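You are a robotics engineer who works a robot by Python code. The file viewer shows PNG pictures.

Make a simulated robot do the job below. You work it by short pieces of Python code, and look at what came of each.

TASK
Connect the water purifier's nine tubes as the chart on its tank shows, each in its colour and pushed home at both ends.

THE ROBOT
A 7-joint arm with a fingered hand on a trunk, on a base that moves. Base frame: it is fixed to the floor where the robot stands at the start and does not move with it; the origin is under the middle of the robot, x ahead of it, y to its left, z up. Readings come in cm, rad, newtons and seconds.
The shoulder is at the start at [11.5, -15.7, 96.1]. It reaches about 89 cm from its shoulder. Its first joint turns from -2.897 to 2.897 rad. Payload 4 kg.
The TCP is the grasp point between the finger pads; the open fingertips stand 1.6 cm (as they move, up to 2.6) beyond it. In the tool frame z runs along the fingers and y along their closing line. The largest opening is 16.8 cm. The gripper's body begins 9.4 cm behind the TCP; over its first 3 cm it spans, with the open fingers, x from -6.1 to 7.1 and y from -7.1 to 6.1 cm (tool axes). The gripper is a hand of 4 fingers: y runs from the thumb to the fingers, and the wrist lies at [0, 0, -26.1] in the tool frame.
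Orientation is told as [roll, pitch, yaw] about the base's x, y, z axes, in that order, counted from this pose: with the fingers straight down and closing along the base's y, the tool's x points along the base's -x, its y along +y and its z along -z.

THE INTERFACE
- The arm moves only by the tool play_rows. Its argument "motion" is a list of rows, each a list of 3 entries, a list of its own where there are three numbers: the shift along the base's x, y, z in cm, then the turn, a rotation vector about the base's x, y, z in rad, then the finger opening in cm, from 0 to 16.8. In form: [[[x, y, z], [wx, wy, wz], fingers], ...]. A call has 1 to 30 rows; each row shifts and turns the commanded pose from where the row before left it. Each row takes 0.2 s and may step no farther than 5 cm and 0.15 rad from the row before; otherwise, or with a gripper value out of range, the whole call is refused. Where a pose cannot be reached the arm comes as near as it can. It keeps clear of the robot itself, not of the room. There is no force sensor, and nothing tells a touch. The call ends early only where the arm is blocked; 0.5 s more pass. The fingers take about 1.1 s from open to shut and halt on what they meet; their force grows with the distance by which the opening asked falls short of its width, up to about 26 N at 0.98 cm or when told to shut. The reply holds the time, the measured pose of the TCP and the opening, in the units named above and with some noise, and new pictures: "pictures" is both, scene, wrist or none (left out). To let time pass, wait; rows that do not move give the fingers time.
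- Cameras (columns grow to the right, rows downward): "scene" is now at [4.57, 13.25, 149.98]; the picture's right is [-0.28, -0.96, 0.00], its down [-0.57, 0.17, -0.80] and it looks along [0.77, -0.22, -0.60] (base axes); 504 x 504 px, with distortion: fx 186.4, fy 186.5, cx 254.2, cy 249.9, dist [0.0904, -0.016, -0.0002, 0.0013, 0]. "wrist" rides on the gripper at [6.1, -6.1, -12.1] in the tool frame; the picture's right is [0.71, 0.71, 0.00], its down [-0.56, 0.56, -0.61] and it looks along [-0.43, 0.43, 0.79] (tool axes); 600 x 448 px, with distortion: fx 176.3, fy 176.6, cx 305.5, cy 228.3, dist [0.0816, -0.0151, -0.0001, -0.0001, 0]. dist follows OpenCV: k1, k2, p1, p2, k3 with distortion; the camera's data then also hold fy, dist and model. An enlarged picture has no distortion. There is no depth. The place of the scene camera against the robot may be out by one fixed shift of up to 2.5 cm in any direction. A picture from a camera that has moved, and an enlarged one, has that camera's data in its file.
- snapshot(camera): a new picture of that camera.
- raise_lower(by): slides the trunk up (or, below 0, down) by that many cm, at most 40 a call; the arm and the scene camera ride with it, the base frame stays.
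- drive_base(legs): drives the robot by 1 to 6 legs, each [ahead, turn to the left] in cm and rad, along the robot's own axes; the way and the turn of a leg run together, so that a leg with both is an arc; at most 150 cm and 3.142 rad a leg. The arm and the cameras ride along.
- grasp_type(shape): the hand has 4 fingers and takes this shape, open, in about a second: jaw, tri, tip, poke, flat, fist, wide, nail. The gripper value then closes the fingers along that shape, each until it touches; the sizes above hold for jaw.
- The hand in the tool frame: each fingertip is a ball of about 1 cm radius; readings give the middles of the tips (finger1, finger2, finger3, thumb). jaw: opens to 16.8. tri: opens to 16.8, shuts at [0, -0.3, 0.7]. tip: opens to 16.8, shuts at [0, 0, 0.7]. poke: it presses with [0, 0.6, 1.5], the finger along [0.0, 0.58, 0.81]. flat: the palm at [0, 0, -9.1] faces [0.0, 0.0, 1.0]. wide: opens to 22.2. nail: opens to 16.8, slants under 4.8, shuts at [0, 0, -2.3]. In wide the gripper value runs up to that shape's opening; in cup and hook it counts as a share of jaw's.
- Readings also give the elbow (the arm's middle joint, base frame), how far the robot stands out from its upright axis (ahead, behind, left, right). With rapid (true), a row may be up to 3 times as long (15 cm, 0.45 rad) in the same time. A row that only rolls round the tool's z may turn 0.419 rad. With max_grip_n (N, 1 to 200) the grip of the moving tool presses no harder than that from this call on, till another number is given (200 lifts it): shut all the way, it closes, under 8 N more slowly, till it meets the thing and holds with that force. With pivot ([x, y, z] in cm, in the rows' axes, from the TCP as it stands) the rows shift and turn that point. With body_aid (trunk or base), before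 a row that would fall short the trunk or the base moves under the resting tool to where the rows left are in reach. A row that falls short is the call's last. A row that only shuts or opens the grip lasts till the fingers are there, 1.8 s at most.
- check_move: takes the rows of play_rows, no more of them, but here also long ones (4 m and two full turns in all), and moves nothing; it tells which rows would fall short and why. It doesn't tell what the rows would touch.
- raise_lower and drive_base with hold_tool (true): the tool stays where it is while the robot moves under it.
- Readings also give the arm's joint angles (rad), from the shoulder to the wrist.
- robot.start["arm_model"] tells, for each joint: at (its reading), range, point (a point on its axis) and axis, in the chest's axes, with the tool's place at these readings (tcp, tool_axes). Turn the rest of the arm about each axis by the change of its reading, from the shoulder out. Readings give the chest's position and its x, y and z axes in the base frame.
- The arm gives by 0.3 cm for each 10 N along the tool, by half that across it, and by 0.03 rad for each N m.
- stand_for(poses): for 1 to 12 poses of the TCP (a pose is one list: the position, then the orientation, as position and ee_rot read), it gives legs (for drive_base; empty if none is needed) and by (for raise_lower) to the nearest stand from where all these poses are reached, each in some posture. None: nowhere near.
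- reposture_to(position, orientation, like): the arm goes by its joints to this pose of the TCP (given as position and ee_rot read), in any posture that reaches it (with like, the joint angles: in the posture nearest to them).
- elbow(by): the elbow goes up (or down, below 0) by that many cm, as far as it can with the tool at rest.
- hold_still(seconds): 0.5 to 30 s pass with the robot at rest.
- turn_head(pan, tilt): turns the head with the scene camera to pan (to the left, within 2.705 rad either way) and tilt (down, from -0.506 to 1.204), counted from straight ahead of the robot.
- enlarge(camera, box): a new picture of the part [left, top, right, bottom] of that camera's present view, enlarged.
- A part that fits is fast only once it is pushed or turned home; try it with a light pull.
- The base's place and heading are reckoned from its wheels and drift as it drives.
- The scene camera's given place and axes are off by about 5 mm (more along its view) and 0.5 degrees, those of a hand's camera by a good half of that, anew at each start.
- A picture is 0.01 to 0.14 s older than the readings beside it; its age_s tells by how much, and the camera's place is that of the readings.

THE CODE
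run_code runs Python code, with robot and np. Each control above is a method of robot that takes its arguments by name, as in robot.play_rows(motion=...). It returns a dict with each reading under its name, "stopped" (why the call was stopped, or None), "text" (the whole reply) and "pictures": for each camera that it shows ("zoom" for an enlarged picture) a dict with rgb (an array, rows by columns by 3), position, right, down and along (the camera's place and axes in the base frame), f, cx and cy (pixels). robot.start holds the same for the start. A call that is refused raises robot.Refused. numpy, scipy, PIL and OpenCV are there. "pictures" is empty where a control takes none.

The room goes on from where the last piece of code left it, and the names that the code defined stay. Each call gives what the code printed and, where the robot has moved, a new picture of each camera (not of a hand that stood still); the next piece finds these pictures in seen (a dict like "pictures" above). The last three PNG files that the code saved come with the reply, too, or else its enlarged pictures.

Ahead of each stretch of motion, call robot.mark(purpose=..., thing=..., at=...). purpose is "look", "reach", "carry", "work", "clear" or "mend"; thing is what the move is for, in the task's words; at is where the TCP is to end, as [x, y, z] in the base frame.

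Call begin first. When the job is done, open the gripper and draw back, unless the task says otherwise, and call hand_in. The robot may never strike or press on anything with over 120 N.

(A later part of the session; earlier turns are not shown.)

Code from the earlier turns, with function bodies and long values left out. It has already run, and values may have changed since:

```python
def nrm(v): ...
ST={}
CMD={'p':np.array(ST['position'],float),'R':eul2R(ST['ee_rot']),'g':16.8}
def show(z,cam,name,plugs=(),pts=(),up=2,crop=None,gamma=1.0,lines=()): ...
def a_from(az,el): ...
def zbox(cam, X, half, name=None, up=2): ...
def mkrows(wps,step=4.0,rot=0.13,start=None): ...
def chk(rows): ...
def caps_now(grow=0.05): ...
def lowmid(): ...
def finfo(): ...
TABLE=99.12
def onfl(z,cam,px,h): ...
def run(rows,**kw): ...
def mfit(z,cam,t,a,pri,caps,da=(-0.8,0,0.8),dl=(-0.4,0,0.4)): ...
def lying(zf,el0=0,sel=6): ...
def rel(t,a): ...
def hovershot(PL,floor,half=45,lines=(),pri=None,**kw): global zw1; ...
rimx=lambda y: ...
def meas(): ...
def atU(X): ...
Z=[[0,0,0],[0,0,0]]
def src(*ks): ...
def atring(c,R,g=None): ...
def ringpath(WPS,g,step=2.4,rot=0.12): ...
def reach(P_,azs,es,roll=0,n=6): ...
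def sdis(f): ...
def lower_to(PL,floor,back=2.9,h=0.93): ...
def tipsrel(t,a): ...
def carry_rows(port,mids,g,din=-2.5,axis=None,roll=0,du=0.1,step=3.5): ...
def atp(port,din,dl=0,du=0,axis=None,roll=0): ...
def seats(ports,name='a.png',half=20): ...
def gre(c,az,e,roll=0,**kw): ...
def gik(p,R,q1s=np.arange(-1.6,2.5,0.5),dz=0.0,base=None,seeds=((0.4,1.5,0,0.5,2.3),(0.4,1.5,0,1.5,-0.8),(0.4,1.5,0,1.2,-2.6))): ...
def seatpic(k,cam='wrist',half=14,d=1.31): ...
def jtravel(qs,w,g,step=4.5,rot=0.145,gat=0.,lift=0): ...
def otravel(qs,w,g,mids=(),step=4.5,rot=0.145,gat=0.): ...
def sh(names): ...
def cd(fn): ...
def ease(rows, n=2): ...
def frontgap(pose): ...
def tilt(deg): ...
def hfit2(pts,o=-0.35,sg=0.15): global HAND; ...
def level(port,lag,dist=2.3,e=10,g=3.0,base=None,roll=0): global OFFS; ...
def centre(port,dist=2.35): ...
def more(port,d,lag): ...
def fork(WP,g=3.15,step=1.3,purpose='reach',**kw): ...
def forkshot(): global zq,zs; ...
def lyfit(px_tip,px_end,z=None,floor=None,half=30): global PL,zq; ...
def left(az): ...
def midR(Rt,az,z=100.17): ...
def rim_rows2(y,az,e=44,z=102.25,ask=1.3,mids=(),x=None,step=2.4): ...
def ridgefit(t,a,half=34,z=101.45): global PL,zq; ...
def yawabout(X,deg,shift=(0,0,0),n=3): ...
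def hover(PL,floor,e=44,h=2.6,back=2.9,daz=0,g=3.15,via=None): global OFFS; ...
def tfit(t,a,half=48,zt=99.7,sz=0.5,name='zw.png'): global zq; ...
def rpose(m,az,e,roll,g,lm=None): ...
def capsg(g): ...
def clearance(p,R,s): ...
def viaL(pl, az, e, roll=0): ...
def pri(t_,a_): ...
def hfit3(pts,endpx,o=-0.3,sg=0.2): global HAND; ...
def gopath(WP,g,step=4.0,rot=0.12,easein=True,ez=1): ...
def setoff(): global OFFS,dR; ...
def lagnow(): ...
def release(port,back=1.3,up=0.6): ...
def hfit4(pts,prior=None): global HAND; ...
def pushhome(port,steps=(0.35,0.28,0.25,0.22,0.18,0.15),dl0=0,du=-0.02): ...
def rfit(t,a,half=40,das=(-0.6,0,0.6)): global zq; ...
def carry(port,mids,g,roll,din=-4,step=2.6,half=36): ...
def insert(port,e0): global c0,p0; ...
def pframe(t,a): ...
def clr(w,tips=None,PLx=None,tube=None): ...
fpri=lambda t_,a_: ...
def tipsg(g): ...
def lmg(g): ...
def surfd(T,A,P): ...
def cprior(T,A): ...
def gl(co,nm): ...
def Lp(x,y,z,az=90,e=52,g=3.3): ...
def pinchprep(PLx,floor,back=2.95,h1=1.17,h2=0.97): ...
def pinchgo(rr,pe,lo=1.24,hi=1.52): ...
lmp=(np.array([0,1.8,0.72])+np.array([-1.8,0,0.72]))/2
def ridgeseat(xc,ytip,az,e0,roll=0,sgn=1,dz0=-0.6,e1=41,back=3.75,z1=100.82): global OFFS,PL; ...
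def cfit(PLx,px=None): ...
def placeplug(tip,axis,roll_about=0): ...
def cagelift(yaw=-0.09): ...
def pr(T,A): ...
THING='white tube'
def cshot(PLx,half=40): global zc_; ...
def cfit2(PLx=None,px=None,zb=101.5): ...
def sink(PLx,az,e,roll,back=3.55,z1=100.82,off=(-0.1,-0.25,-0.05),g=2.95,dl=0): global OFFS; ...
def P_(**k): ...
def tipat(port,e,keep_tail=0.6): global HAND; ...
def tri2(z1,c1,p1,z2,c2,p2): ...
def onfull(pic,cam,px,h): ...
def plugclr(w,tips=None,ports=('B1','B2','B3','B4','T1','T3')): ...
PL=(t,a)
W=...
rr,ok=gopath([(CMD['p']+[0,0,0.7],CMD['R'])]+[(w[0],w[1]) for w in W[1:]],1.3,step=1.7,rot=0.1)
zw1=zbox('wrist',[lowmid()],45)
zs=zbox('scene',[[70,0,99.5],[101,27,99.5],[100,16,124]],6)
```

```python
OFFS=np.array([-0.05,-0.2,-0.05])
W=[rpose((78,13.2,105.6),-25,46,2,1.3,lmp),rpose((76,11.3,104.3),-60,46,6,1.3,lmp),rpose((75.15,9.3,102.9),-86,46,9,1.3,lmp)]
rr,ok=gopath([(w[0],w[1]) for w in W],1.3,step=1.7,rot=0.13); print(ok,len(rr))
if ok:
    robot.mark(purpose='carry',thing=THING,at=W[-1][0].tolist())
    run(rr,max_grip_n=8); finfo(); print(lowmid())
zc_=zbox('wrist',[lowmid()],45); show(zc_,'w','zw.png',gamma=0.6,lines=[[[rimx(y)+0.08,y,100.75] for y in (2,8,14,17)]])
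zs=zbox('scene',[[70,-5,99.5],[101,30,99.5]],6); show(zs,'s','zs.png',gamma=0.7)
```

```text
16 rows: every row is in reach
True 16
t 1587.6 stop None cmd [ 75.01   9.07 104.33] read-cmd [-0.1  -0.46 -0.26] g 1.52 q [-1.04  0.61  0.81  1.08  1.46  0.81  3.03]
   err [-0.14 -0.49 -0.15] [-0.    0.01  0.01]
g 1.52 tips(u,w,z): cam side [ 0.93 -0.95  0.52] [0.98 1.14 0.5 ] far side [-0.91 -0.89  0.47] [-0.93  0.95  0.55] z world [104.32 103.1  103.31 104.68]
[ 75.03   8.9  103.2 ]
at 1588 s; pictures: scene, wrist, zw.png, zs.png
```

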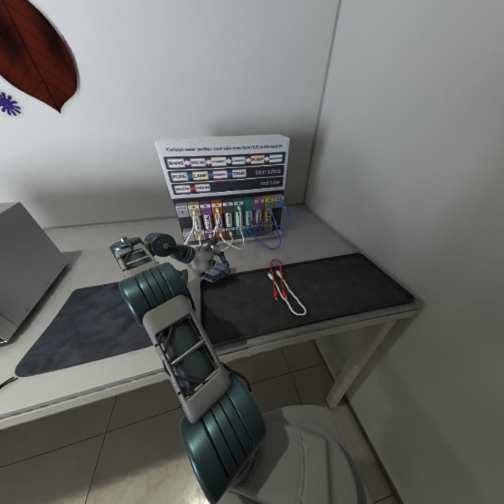

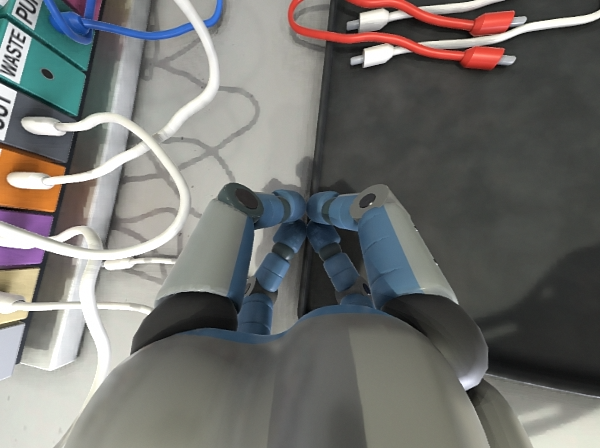

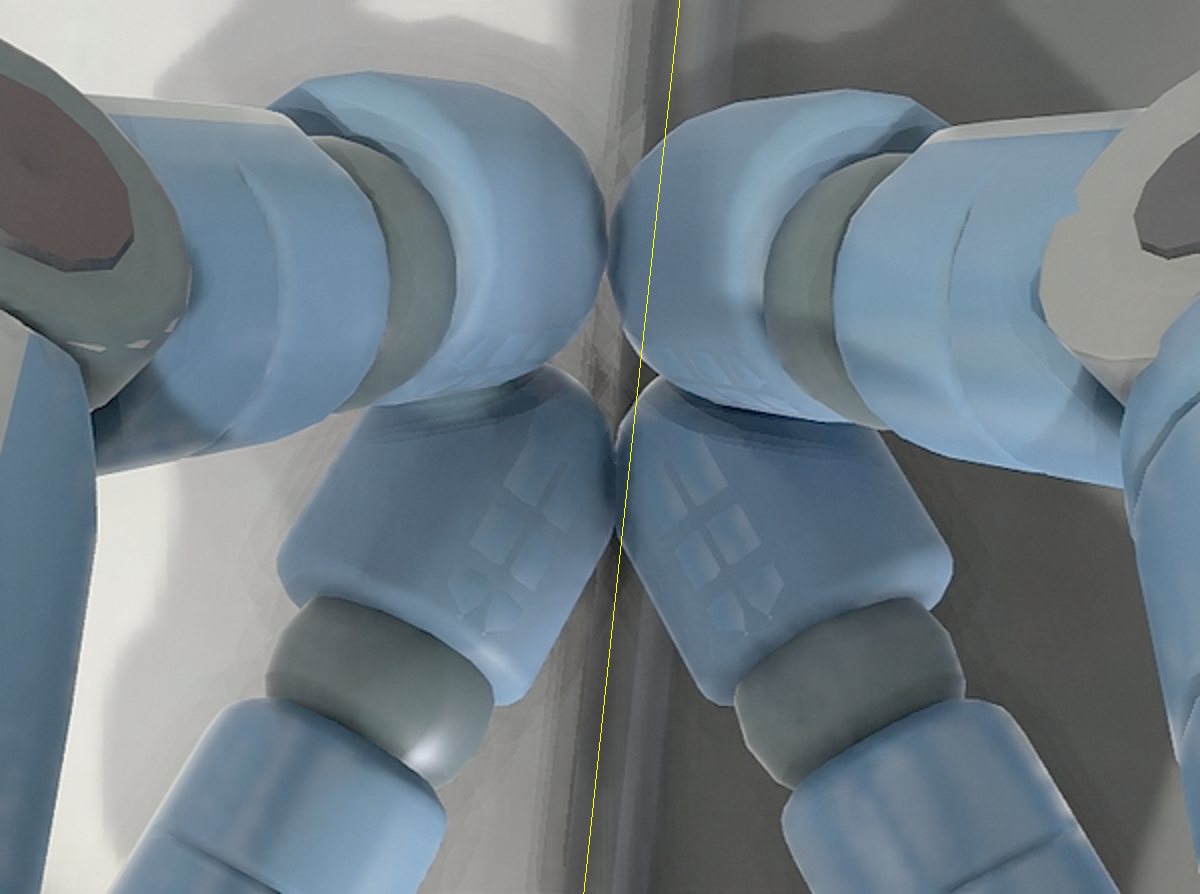

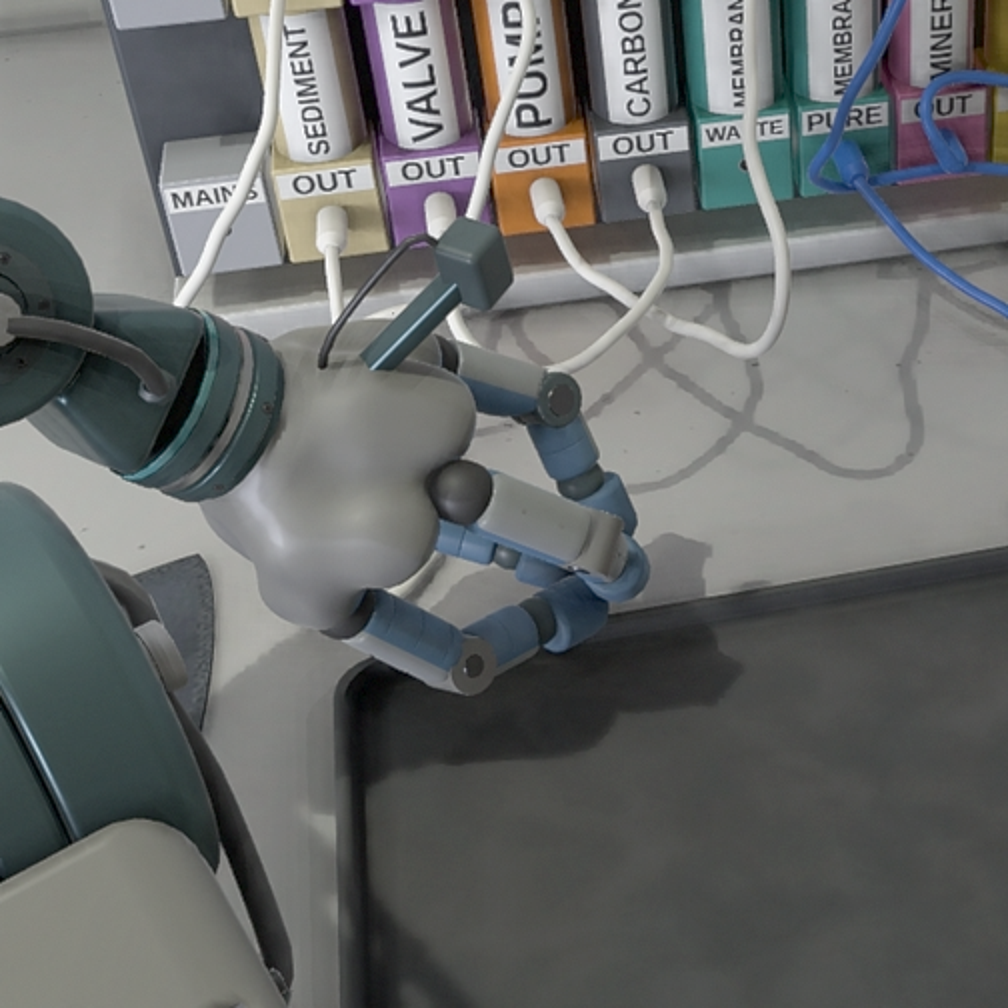

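```python
X=onfull(seen['wrist'],'w',[(103,266),(134,262)],99.82); print(X)
OFFS=np.array([-0.05,-0.15,0.0]); g_=3.3
W=[rpose((75.3,10.3,104.2),-65,46,6,g_,lmg(g_)),rpose((77.5,12,104),-30,45,2,g_,lmg(g_)),rpose((82.5,12.4,102.4),-10,43,-1,g_,lmg(g_)),rpose((87.5,12.1,101.2),-8,41,-2,g_,lmg(g_))]
rows,ok=gopath([(w[0],w[1]) for w in W],g_,step=2.2,rot=0.14); print(ok,len(rows))
if ok:
    robot.mark(purpose='mend',thing=THING,at=W[-1][0].tolist()); run(rows,max_grip_n=200); finfo()
    zw1=zbox('wrist',[[99,10,99.8],[92,11,99.8]],45); show(zw1,'w','zw.png',[PL],gamma=0.6)
```

```text
[[99.25 14.63 99.82]
 [95.42 13.87 99.82]]
15 rows: every row is in reach
True 15
t 1591.1 stop None cmd [ 88.27  12.23 103.06] read-cmd [-0.09 -0.17 -0.04] g 3.24 q [-1.26  1.26  0.57  1.51  0.14  0.21  2.4 ]
   err [ 0.   -0.07 -0.04] [-0.01 -0.   -0.  ]
g 3.24 tips(u,w,z): cam side [ 1.85 -1.9   0.69] [1.82 1.81 0.69] far side [-1.84 -1.78  0.66] [-1.85  1.86  0.57] z world [104.05 101.28 101.19 103.89]
at 1591 s; pictures: scene, wrist, zw.png
```

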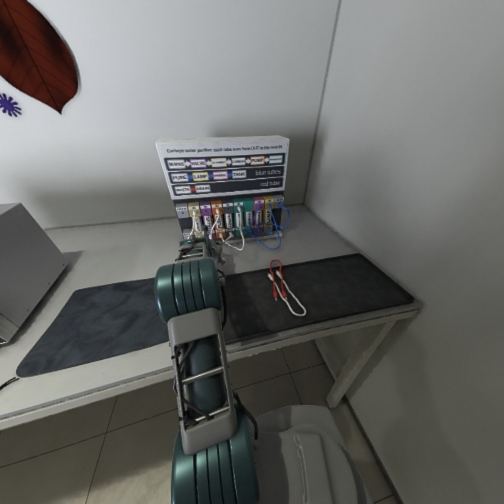

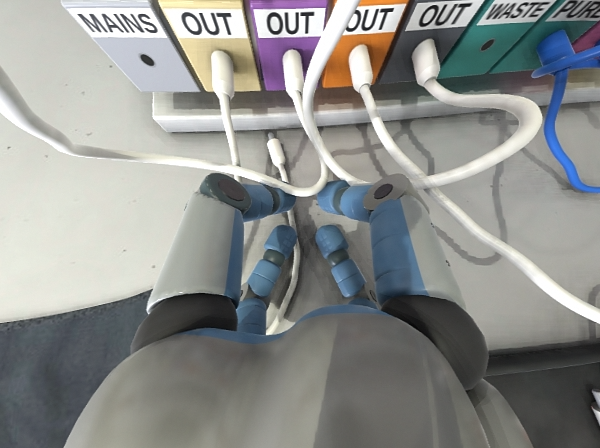

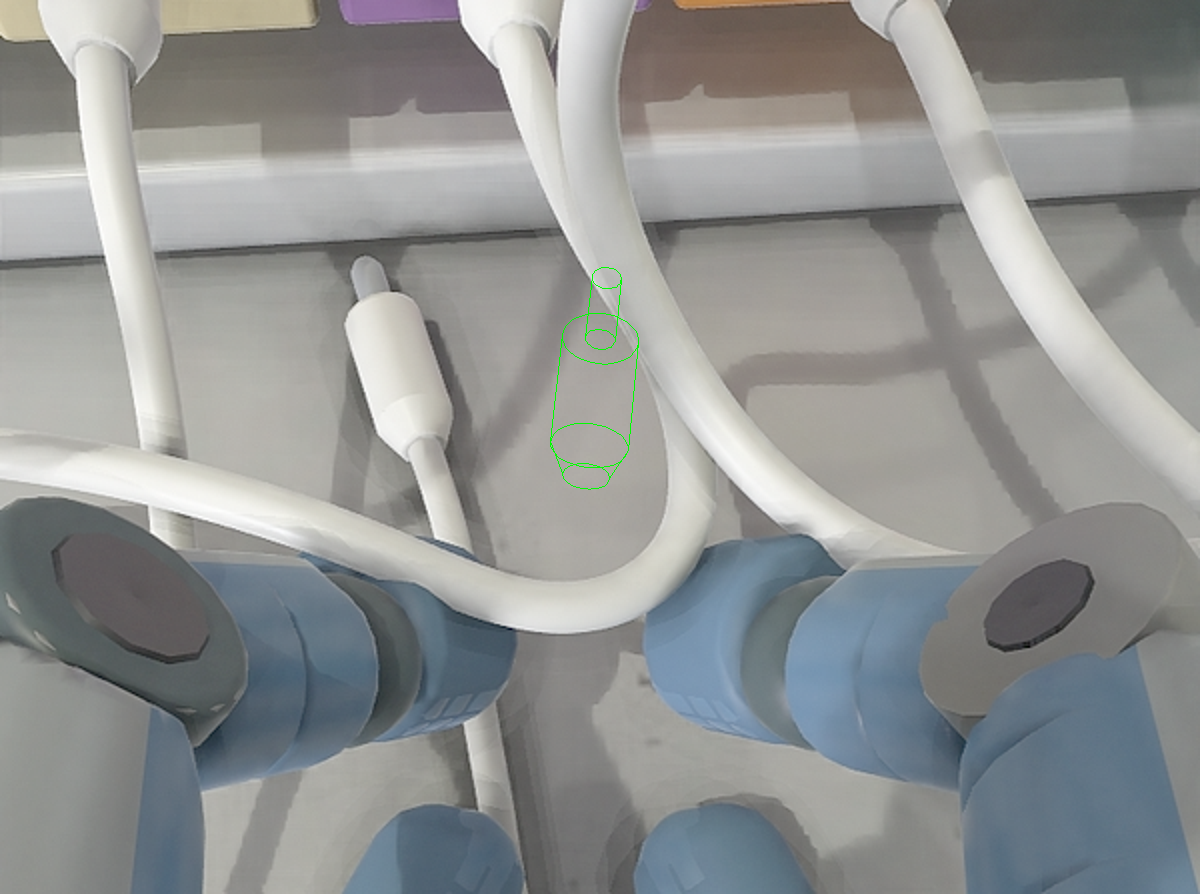

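```python
print(ST['elbow'])
X=onfl(zw1,'w',[(366,266),(426,452),(455,545,99.55),(485,740,99.45),(495,820,99.42)],99.82); print(X)
PL=mfit(zw1,'w',X[0],nrm(X[0]-X[1]),lying(TABLE),caps_now(0.05))
OFFS=meas()[0]-CMD['p']
W=[rpose((89.2,13.0,101.0),-4,41,-1,g_,lmg(g_)),rpose((90.6,13.1,100.25),-2,40,0,g_,lmg(g_)),rpose((92.6,12.7,100.15),-2,40,0,g_,lmg(g_)),rpose((94.0,11.2,100.15),-2,40,0,g_,lmg(g_)),rpose((94.2,10.7,100.15),-2,40,0,g_,lmg(g_))]
print([plugclr(w) for w in W[2:]])
rows=mkrows([(w[0],w[1],g_) for w in W],step=0.8)
if 'every row' in chk(rows)['text']:
    run(rows,max_grip_n=200); finfo(); print(lowmid())
    zw1=zbox('wrist',[[99,12,99.8],[92,11,99.8]],35); show(zw1,'w','zw.png',[PL],gamma=0.6)
```

```text
[42.11, 15.8, 130.94]
[[99.4  14.42 99.82]
 [95.51 13.74 99.82]
 [93.8  13.44 99.55]
 [90.18 13.35 99.45]
 [88.76 13.35 99.42]]
fit tip [99.44 14.45 99.76] az,el [ 9.7 -5.6] n [72] med 0.26 sd [0.06 0.01 0.06] [0.23 0.64] {}
score 65.8
[{'B1': 2.03, 'B2': 1.96, 'B3': 2.78, 'B4': 6.17, 'T1': 9.0, 'T3': 9.0}, {'B1': 1.67, 'B2': 1.12, 'B3': 0.78, 'B4': 4.24, 'T1': 9.0, 'T3': 9.0}, {'B1': 1.89, 'B2': 0.75, 'B3': 0.38, 'B4': 3.73, 'T1': 9.0, 'T3': 9.0}]
12 rows: every row is in reach
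t 1594.2 stop None cmd [ 94.9   10.76 102.04] read-cmd [-0.15  0.13  0.09] g 3.25 q [-1.06  1.14  0.7   1.33 -0.02  0.22  2.33]
   err [0.1  0.08 0.17] [-0.01 -0.01  0.  ]
g 3.25 tips(u,w,z): cam side [ 1.83 -1.72  0.56] [1.82 1.81 0.69] far side [-1.84 -1.78  0.66] [-1.85  1.86  0.57] z world [103.3  100.41 100.43 103.18]
[ 94.27  10.89 100.42]
at 1595 s; pictures: scene, wrist, zw.png
```

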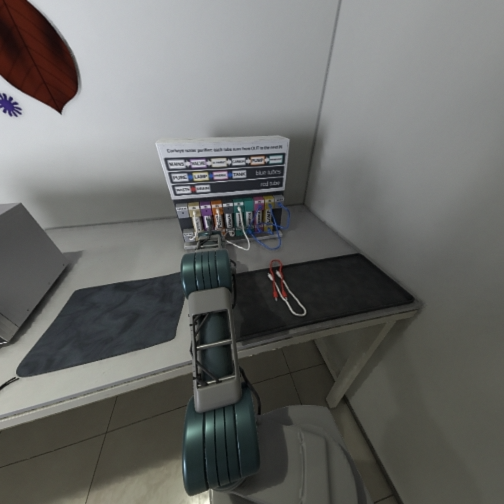

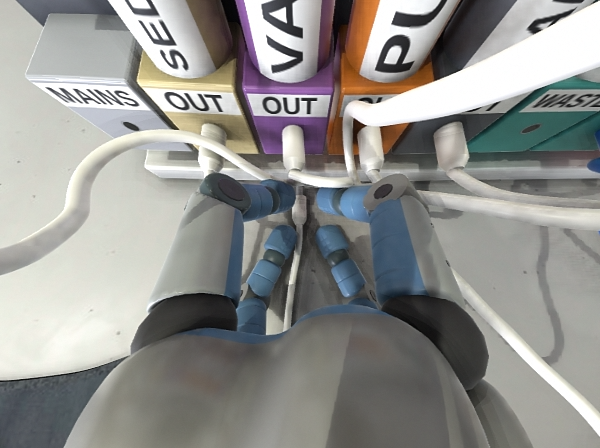

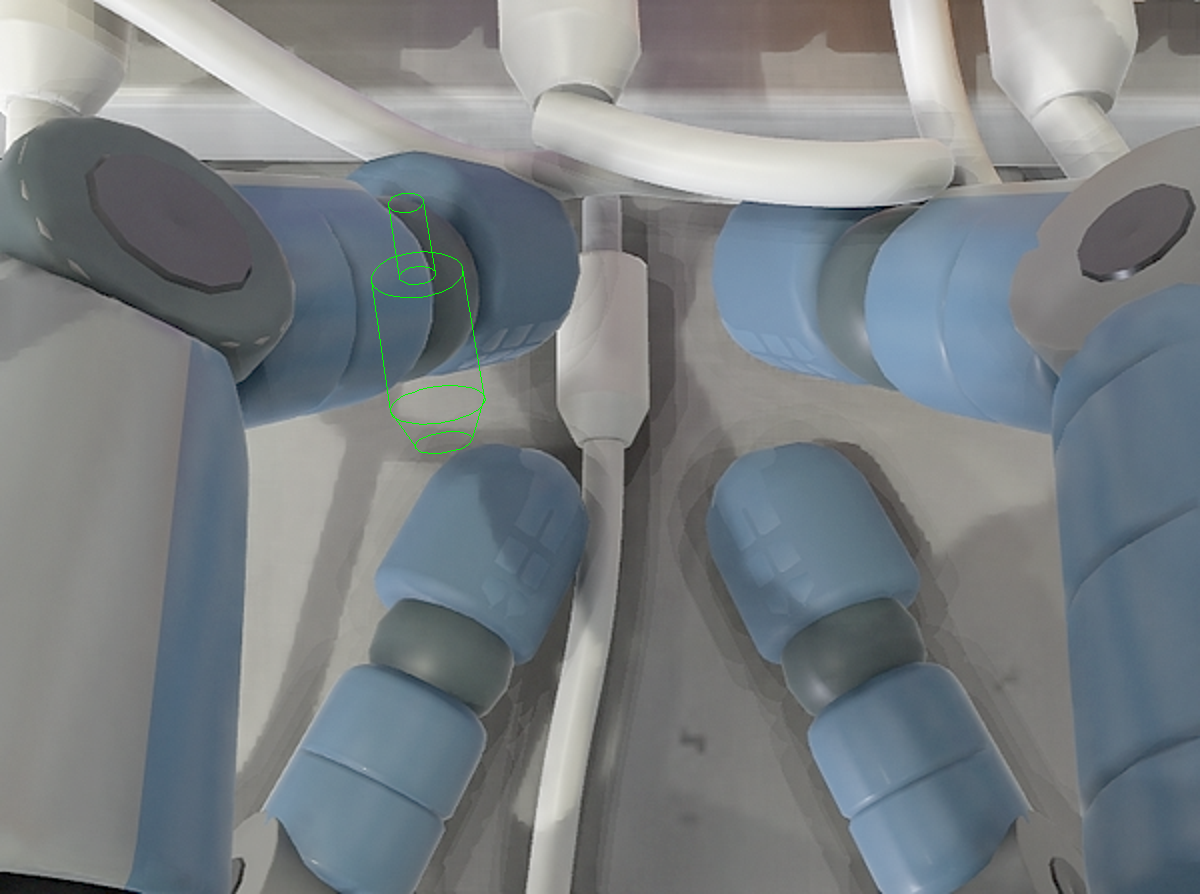

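```python
X=onfl(zw1,'w',[(603,440)],99.82)[0]; a=a_from(np.radians(-2),0)
PL=mfit(zw1,'w',X+4.11*a,a,lying(TABLE),caps_now(0.05),da=(0,),dl=(0,)); show(zw1,'w','zw2.png',[PL],gamma=0.6)
t,a=PL; m=t-nrm(a*[1,1,0])*3.5; m[2]=100.05; OFFS=meas()[0]-CMD['p']
w=rpose(m,-2,40,0,g_,lmg(g_)); print(m,plugclr(w))
if min(plugclr(w).values())>-0.35:
    run(mkrows([(w[0],w[1],g_)],step=0.45),max_grip_n=200); finfo(); print(lowmid(),rel(*PL))
    run([Z+[2.85]],max_grip_n=200,quiet=True); finfo(); print(lowmid(),rel(*PL))
zw1=zbox('wrist',[PL[0]-PL[1]*2.5],50); show(zw1,'w','zw.png',[PL],gamma=0.6)
```

```text
fit tip [99.51 11.35 99.86] az,el [-1.1 -0.8] n [56] med 0.43 sd [0.03 0.01 0.07] [0.26 1.25] {}
score 46.9
[ 96.01  11.42 100.05] {'B1': 0.36, 'B2': 1.07, 'B3': -0.26, 'B4': 3.82, 'T1': 8.56, 'T3': 8.44}
t 1596.1 stop None cmd [ 96.61  11.33 101.74] read-cmd [-0.23 -0.16  0.21] g 3.28 q [-1.02  1.07  0.75  1.27  0.    0.24  2.35]
   err [-0.18 -0.1   0.18] [-0.01 -0.01 -0.01]
g 3.28 tips(u,w,z): cam side [ 1.88 -1.9   0.66] [1.82 1.81 0.69] far side [-1.84 -1.78  0.66] [-1.85  1.86  0.57] z world [102.96 100.08 100.1  102.86]
[ 95.75  11.26 100.15] [ 3.75 -0.17  0.24]
g 2.77 tips(u,w,z): cam side [ 1.36 -1.29  0.52] [1.49 1.51 0.54] far side [-1.33 -1.32  0.54] [-1.33  1.37  0.38] z world [102.47 100.39 100.48 102.55]
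[ 96.04  11.29 100.33] [ 3.51 -0.1   0.45]
at 1598 s; pictures: scene, wrist, zw2.png, zw.png
```

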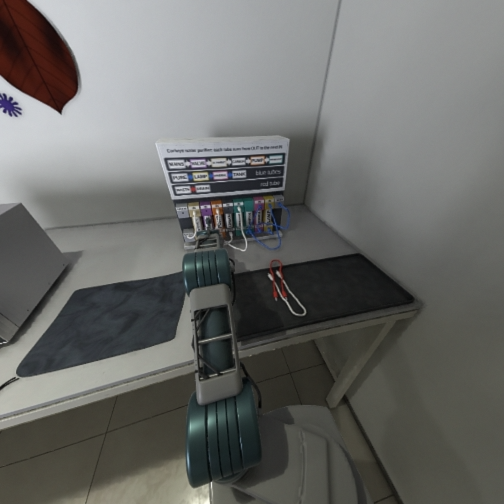

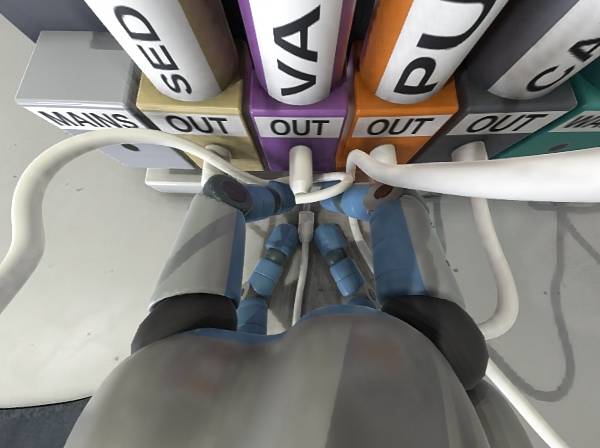

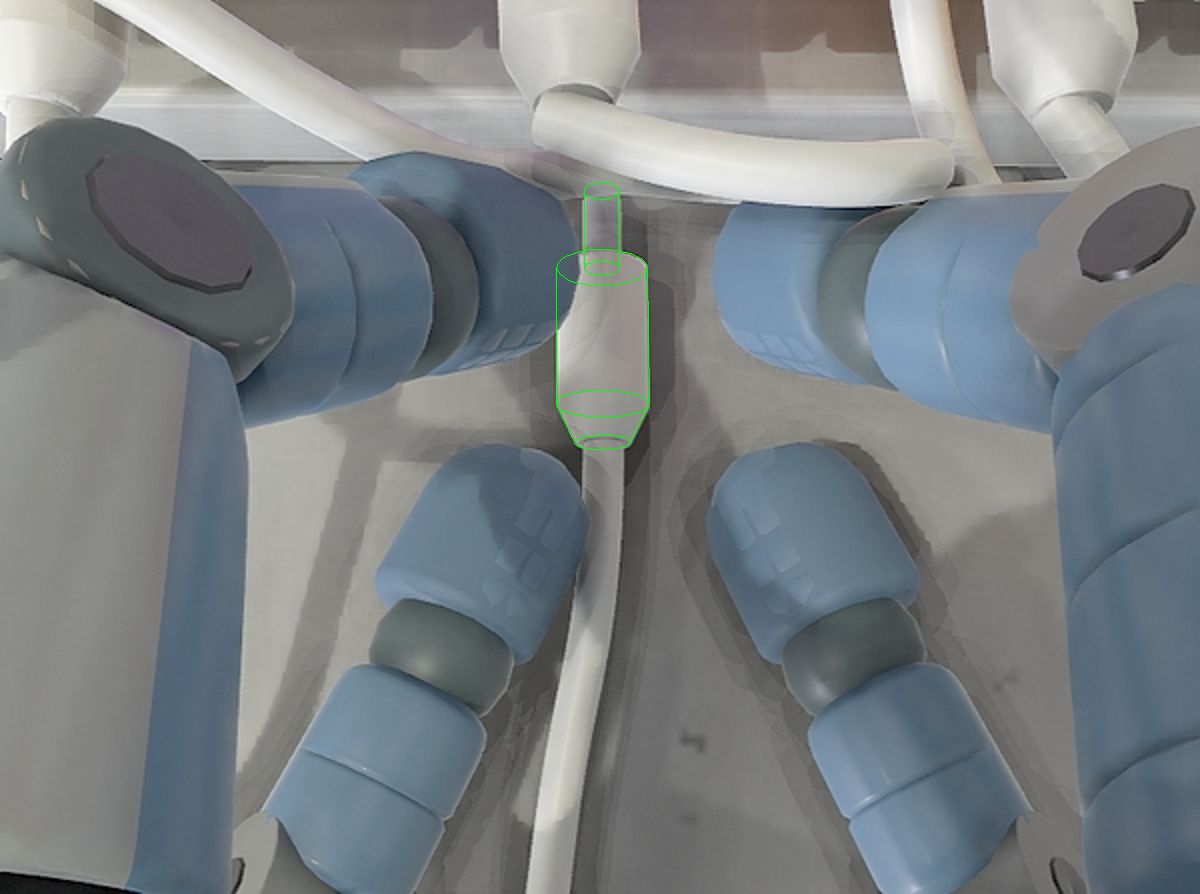

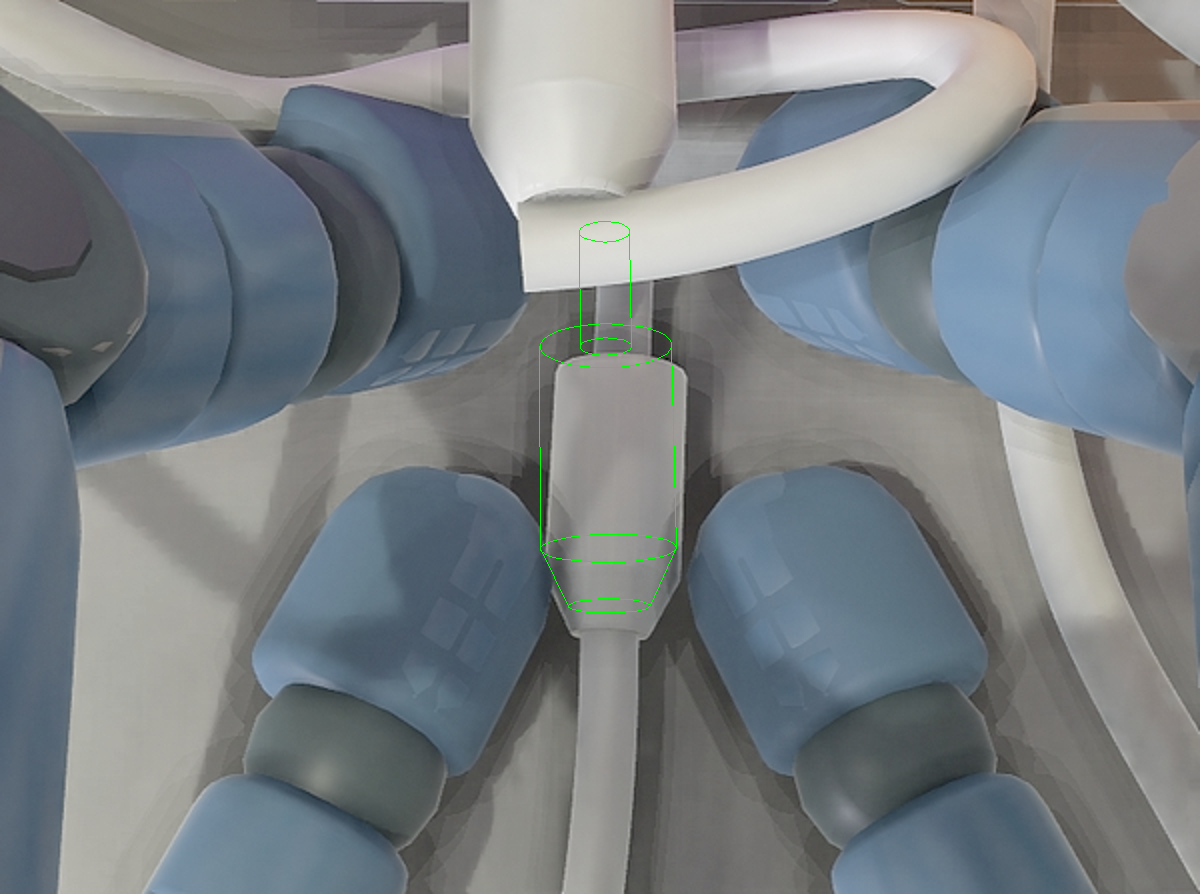

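```python
g_=2.35
run([Z+[g_]],max_grip_n=8,quiet=True); finfo(); print(lowmid(),(meas()[0]-CMD['p']).round(2))
dz=99.98-lowmid()[2]-0.12
run([[[0.08,0,dz*0.6],[0,0,0],g_],[[0,0,dz*0.4],[0,0,0],g_]],max_grip_n=8,quiet=True); finfo(); print(lowmid(),(meas()[0]-CMD['p']).round(2))
OFFS=np.array([-0.12,-0.3,0.0])
W=[rpose((92,11.6,101.1),-5,41,-1,1.3,lmp),rpose((86,12.2,102.5),-10,43,0,1.3,lmp),rpose((80.5,12.3,104.0),-32,45,3,1.3,lmp),rpose((76.6,11.0,103.6),-64,46,6,1.3,lmp),rpose((75.18,9.3,102.5),-86,46,8,1.3,lmp),rpose((75.18,9.1,101.7),-86,46,8,1.3,lmp)]
rr,ok=gopath([(CMD['p']+[-0.1,0,0.8],CMD['R'])]+[(w[0],w[1]) for w in W],1.3,step=2.6,rot=0.145); print(ok,len(rr))
zw1=zbox('wrist',[lowmid()],45); show(zw1,'w','zw.png',gamma=0.6)
```

```text
g 2.68 tips(u,w,z): cam side [ 0.93 -0.99  0.22] [1.03 1.08 0.27] far side [-1.33 -1.32  0.54] [-1.33  1.37  0.38] z world [102.31 100.36 100.46 102.34]
[ 96.02  11.   100.41] [-0.09 -0.38 -0.02]
g 2.41 tips(u,w,z): cam side [ 0.87 -0.9   0.28] [1.19 1.13 0.4 ] far side [-1.22 -1.3   0.5 ] [-1.37  1.37  0.49] z world [101.93 100.18 100.06 102.09]
[ 96.12  10.9  100.12] [-0.13 -0.48  0.24]
17 rows: every row is in reach
True 17
at 1600 s; pictures: scene, wrist, zw.png
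```

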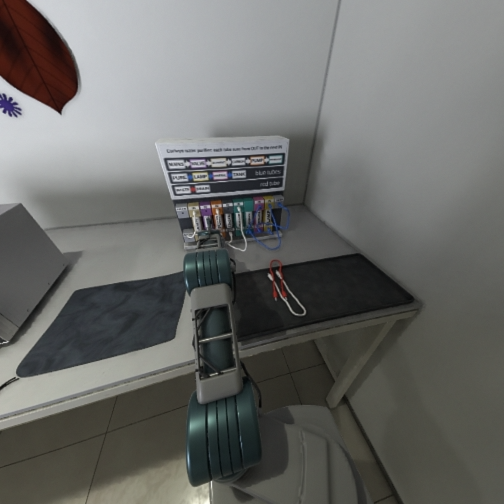

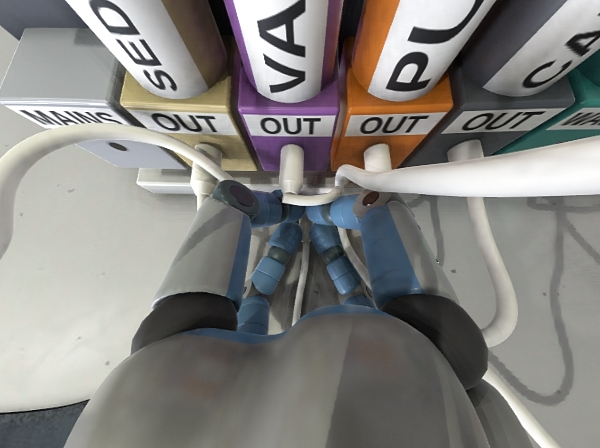

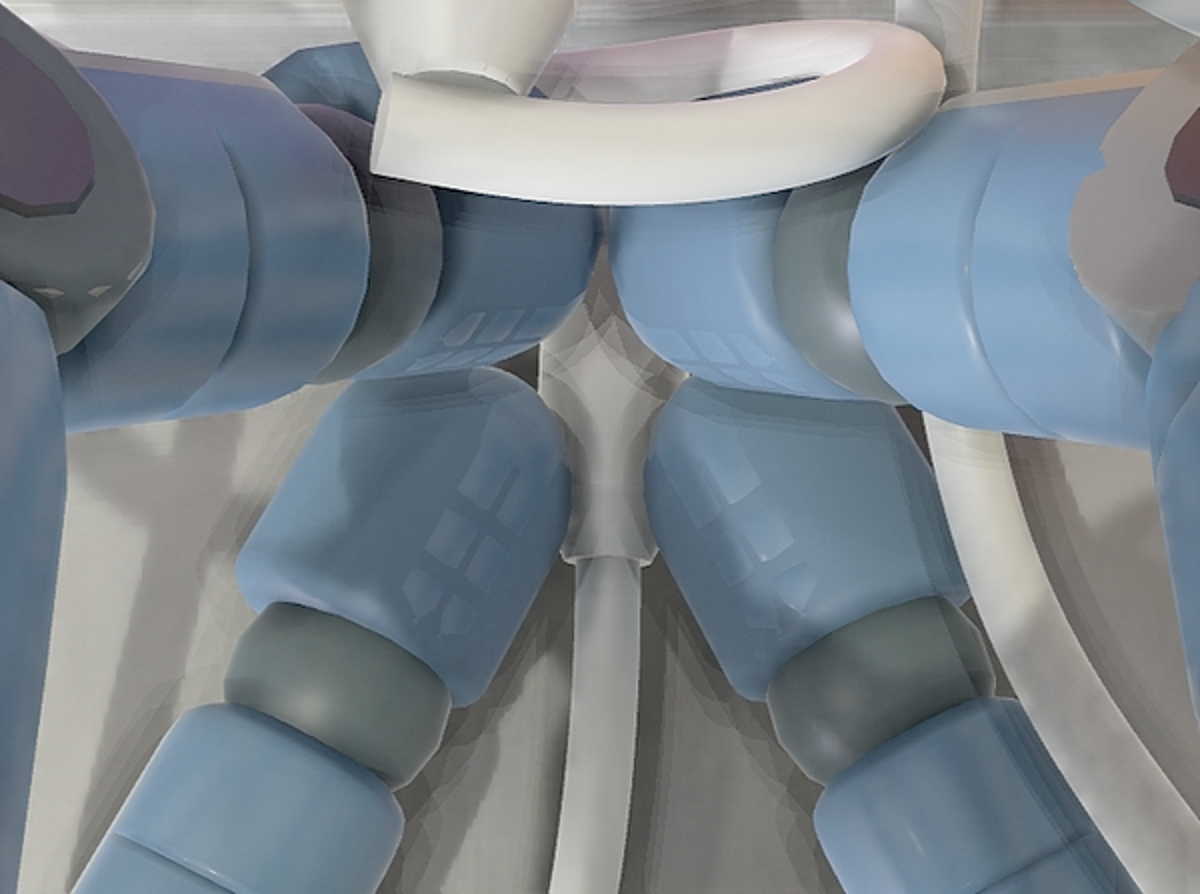

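```python
robot.mark(purpose='carry',thing=THING,at=W[-1][0].tolist())
rr2=[[list(r_[0]),list(r_[1]),r_[2]] for r_ in rr]; rr2[0][0][2]+=0.15
run([[[0,0,-0.15],[0,0,0],g_],Z+[1.3],Z+[1.3]]+rr2,max_grip_n=8); finfo(); print(lowmid())
zc_=zbox('wrist',[lowmid()],45); show(zc_,'w','zw.png',gamma=0.6,lines=[[[rimx(y)+0.08,y,100.75] for y in (2,8,14,17)]])
```

```text
t 1604.2 stop None cmd [ 75.13   8.97 103.09] read-cmd [ 0.08 -0.14 -0.03] g 1.22 q [-1.04  0.61  0.85  1.04  1.46  0.81  3.01]
   err [ 0.13 -0.29 -0.16] [-0.    0.    0.01]
g 1.22 tips(u,w,z): cam side [ 1.13 -1.1   0.72] [1.1  1.12 0.74] far side [-1.1  -1.1   0.69] [-1.1   1.12  0.67] z world [103.05 101.53 101.84 103.31]
[ 75.42   9.01 101.69]
at 1604 s; pictures: scene, wrist, zw.png
```

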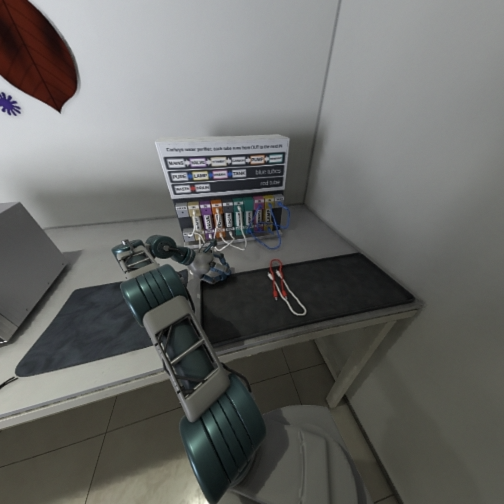

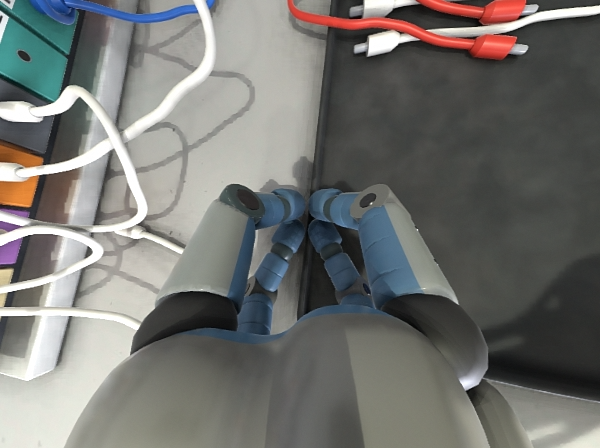

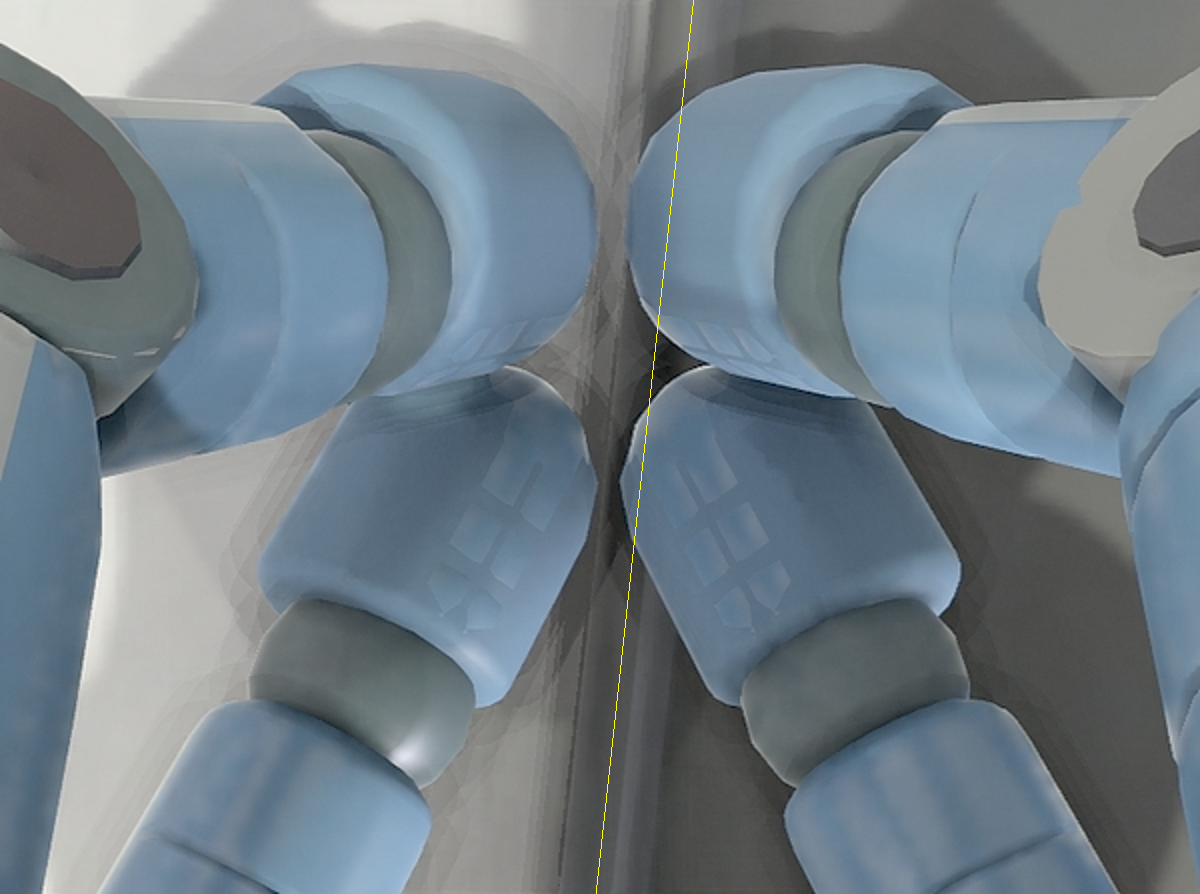

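```python
z=robot.enlarge(camera='wrist',box=[40,160,220,294])['pictures']['zoom']; zw1=z; show(z,'w','zw.png',gamma=0.7)
print(onfull(seen['wrist'],'w',[(143,235),(183,252,99.45)],99.82))
zs=zbox('scene',[[76,-5,99.5],[101,28,99.5],[100,16,121]],6); show(zs,'s','zs.png',gamma=0.7)
```

```text
[[93.48 10.78 99.82]
 [88.94 12.29 99.45]]
at 1604 s; pictures: zw.png, zs.png
```

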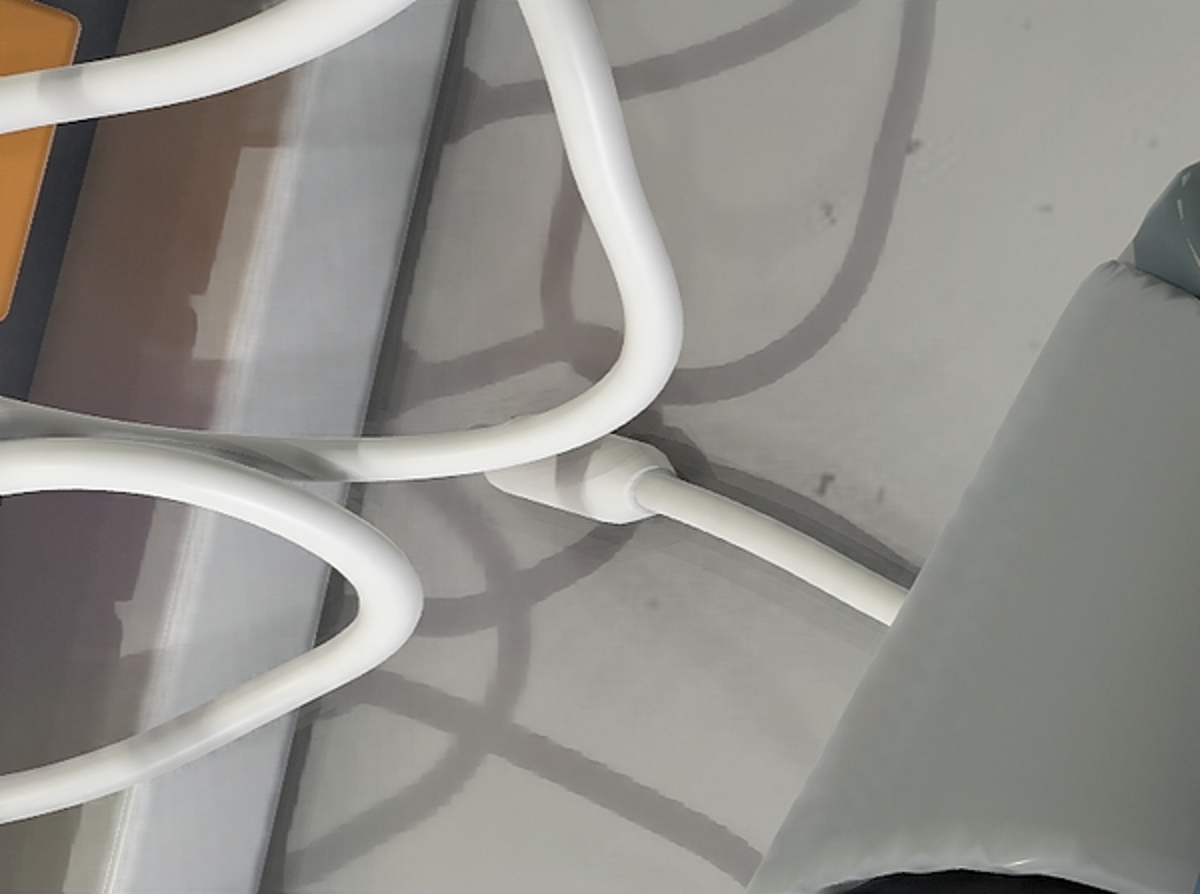

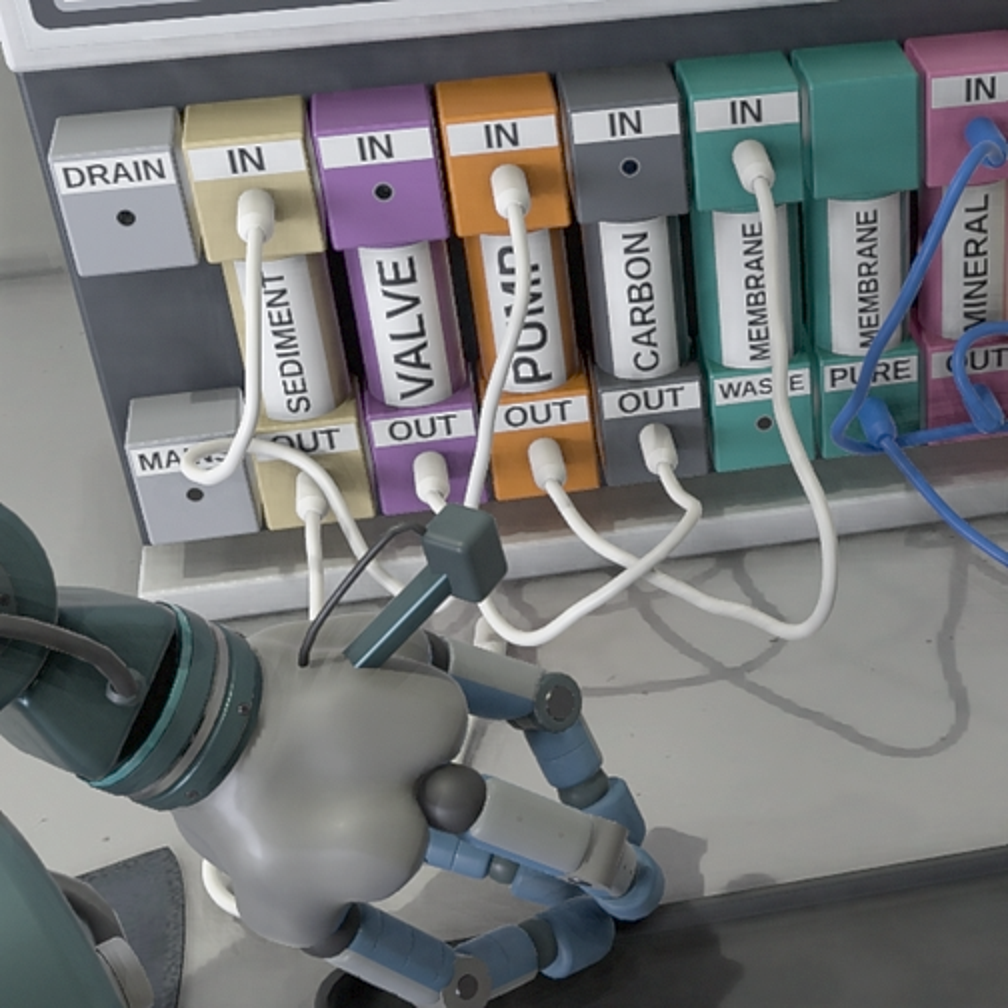

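```python
X=onfl(zw1,'w',[(655,490)],99.82)[0]; a=a_from(np.radians(-10),0); PL=(X+4.11*a,a); print(PL)
OFFS=np.array([-0.05,-0.15,0.0]); g_=2.45
W=[rpose((75.6,10.2,103.8),-68,46,6,g_,lmg(g_)),rpose((78.5,12,103.8),-32,46,2,g_,lmg(g_)),rpose((84.5,12.2,102.2),-12,45,-1,g_,lmg(g_)),rpose((89.5,11.5,101.3),-10,44,-2,g_,lmg(g_)),rpose((92.6,10.95,101.2),-10,44,-2,g_,lmg(g_))]
rows,ok=gopath([(w[0],w[1]) for w in W],g_,step=2.2,rot=0.14); print(ok,len(rows),plugclr(W[-1]))
if ok:
    robot.mark(purpose='mend',thing=THING,at=W[-1][0].tolist()); run(rows,max_grip_n=200); finfo()
    PL=hovershot(PL,TABLE,half=50)
```

```text
(array([97.56,  9.92, 99.82]), array([ 0.98, -0.17,  0.  ]))
17 rows: every row is in reach
True 17 {'B1': 2.67, 'B2': 1.56, 'B3': 2.41, 'B4': 5.56, 'T1': 8.99, 'T3': 9.0}
t 1608.1 stop None cmd [ 93.25  11.06 102.8 ] read-cmd [-0.04 -0.06  0.02] g 2.41 q [-1.07  1.05  0.69  1.28  0.19  0.38  2.4 ]
   err [ 0.12 -0.1   0.01] [-0.01 -0.    0.  ]
g 2.41 tips(u,w,z): cam side [ 1.52 -1.56  0.7 ] [1.57 1.57 0.78] far side [-1.6  -1.54  0.75] [-1.65  1.53  0.64] z world [103.49 101.21 101.12 103.34]
fit tip [ 96.71  10.09 100.22] az,el [-8.5  5.9] n [43] med 0.65 sd [0.03 0.02 0.1 ] [0.39 1.58] {}
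score 26.3
back,left,up [3.94 0.31 1.36]
at 1608 s; pictures: scene, wrist, zw.png
```

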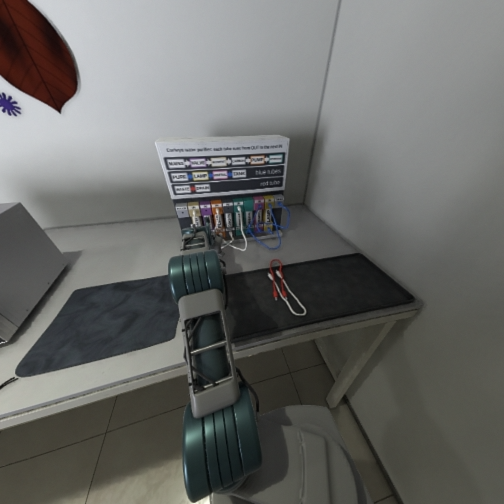

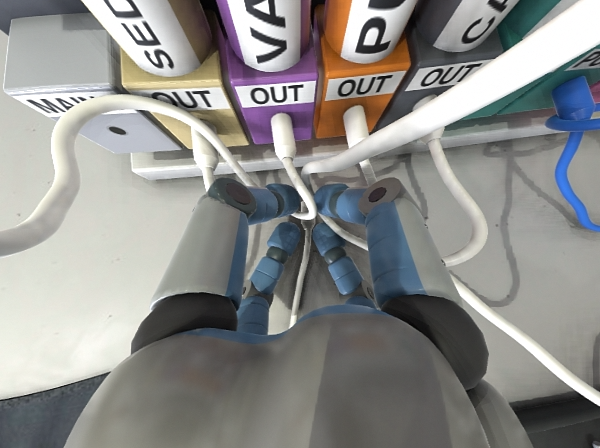

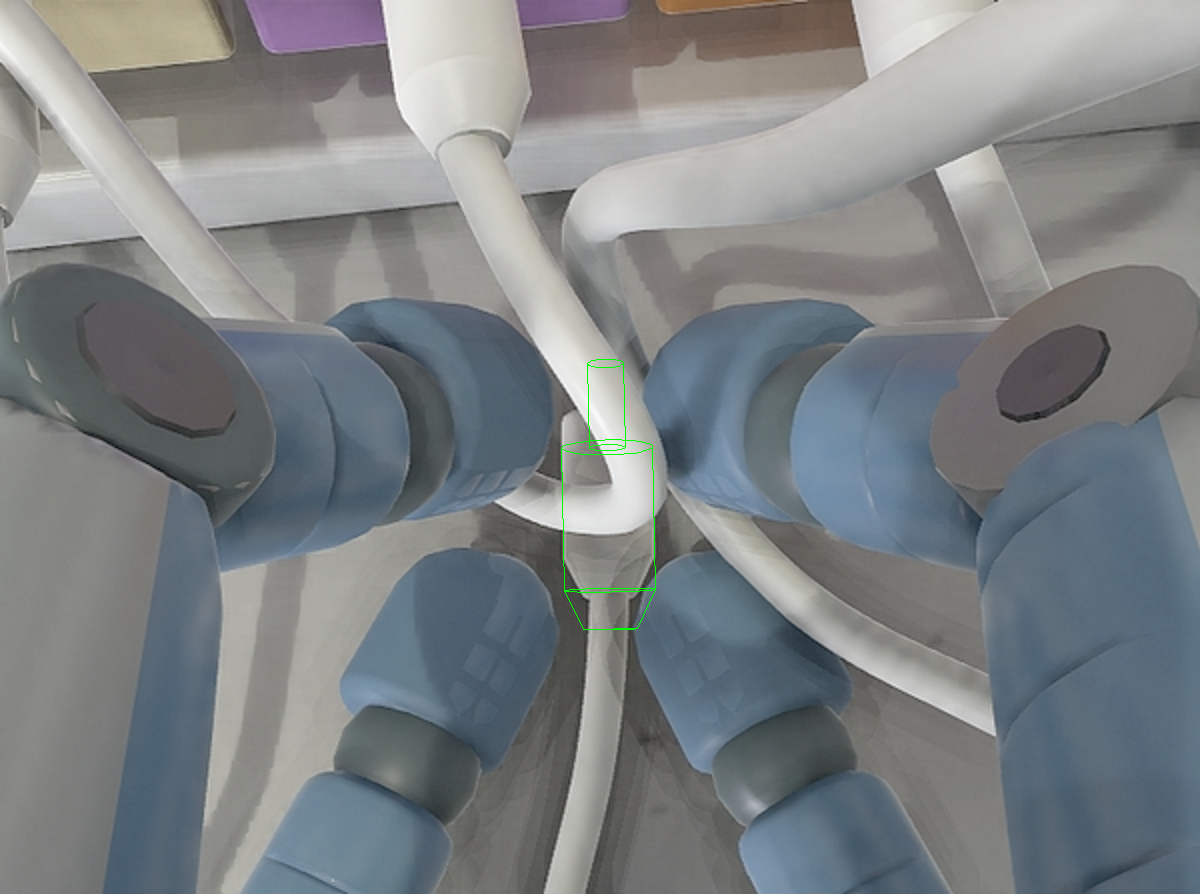

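```python
robot.mark(purpose='mend',thing=THING,at=(CMD['p']+[-5.5,0.8,1.2]).tolist())
run([[[-0.2,0,0.6],[0,0,0],3.0],[[-0.7,0.1,0.6],[0,0,0],3.0],[[-1.0,0.15,0.3],[0,0,0],3.0],[[-1.0,0.15,0],[0,0,0],3.0]],max_grip_n=200); finfo()
zw1=zbox('wrist',[lowmid()+[3,0,1]],70); show(zw1,'w','zw.png',gamma=0.6)
```

```text
t 1609.4 stop None cmd [ 90.35  11.46 104.3 ] read-cmd [-0.04 -0.08  0.06] g 2.98 q [-1.15  1.13  0.59  1.39  0.18  0.36  2.4 ]
   err [-0.13 -0.21 -0.08] [-0.01 -0.    0.  ]
g 2.98 tips(u,w,z): cam side [ 1.7  -1.66  0.7 ] [1.73 1.75 0.66] far side [-1.73 -1.75  0.69] [-1.69  1.66  0.71] z world [105.03 102.56 102.44 104.94]
at 1609 s; pictures: scene, wrist, zw.png
```

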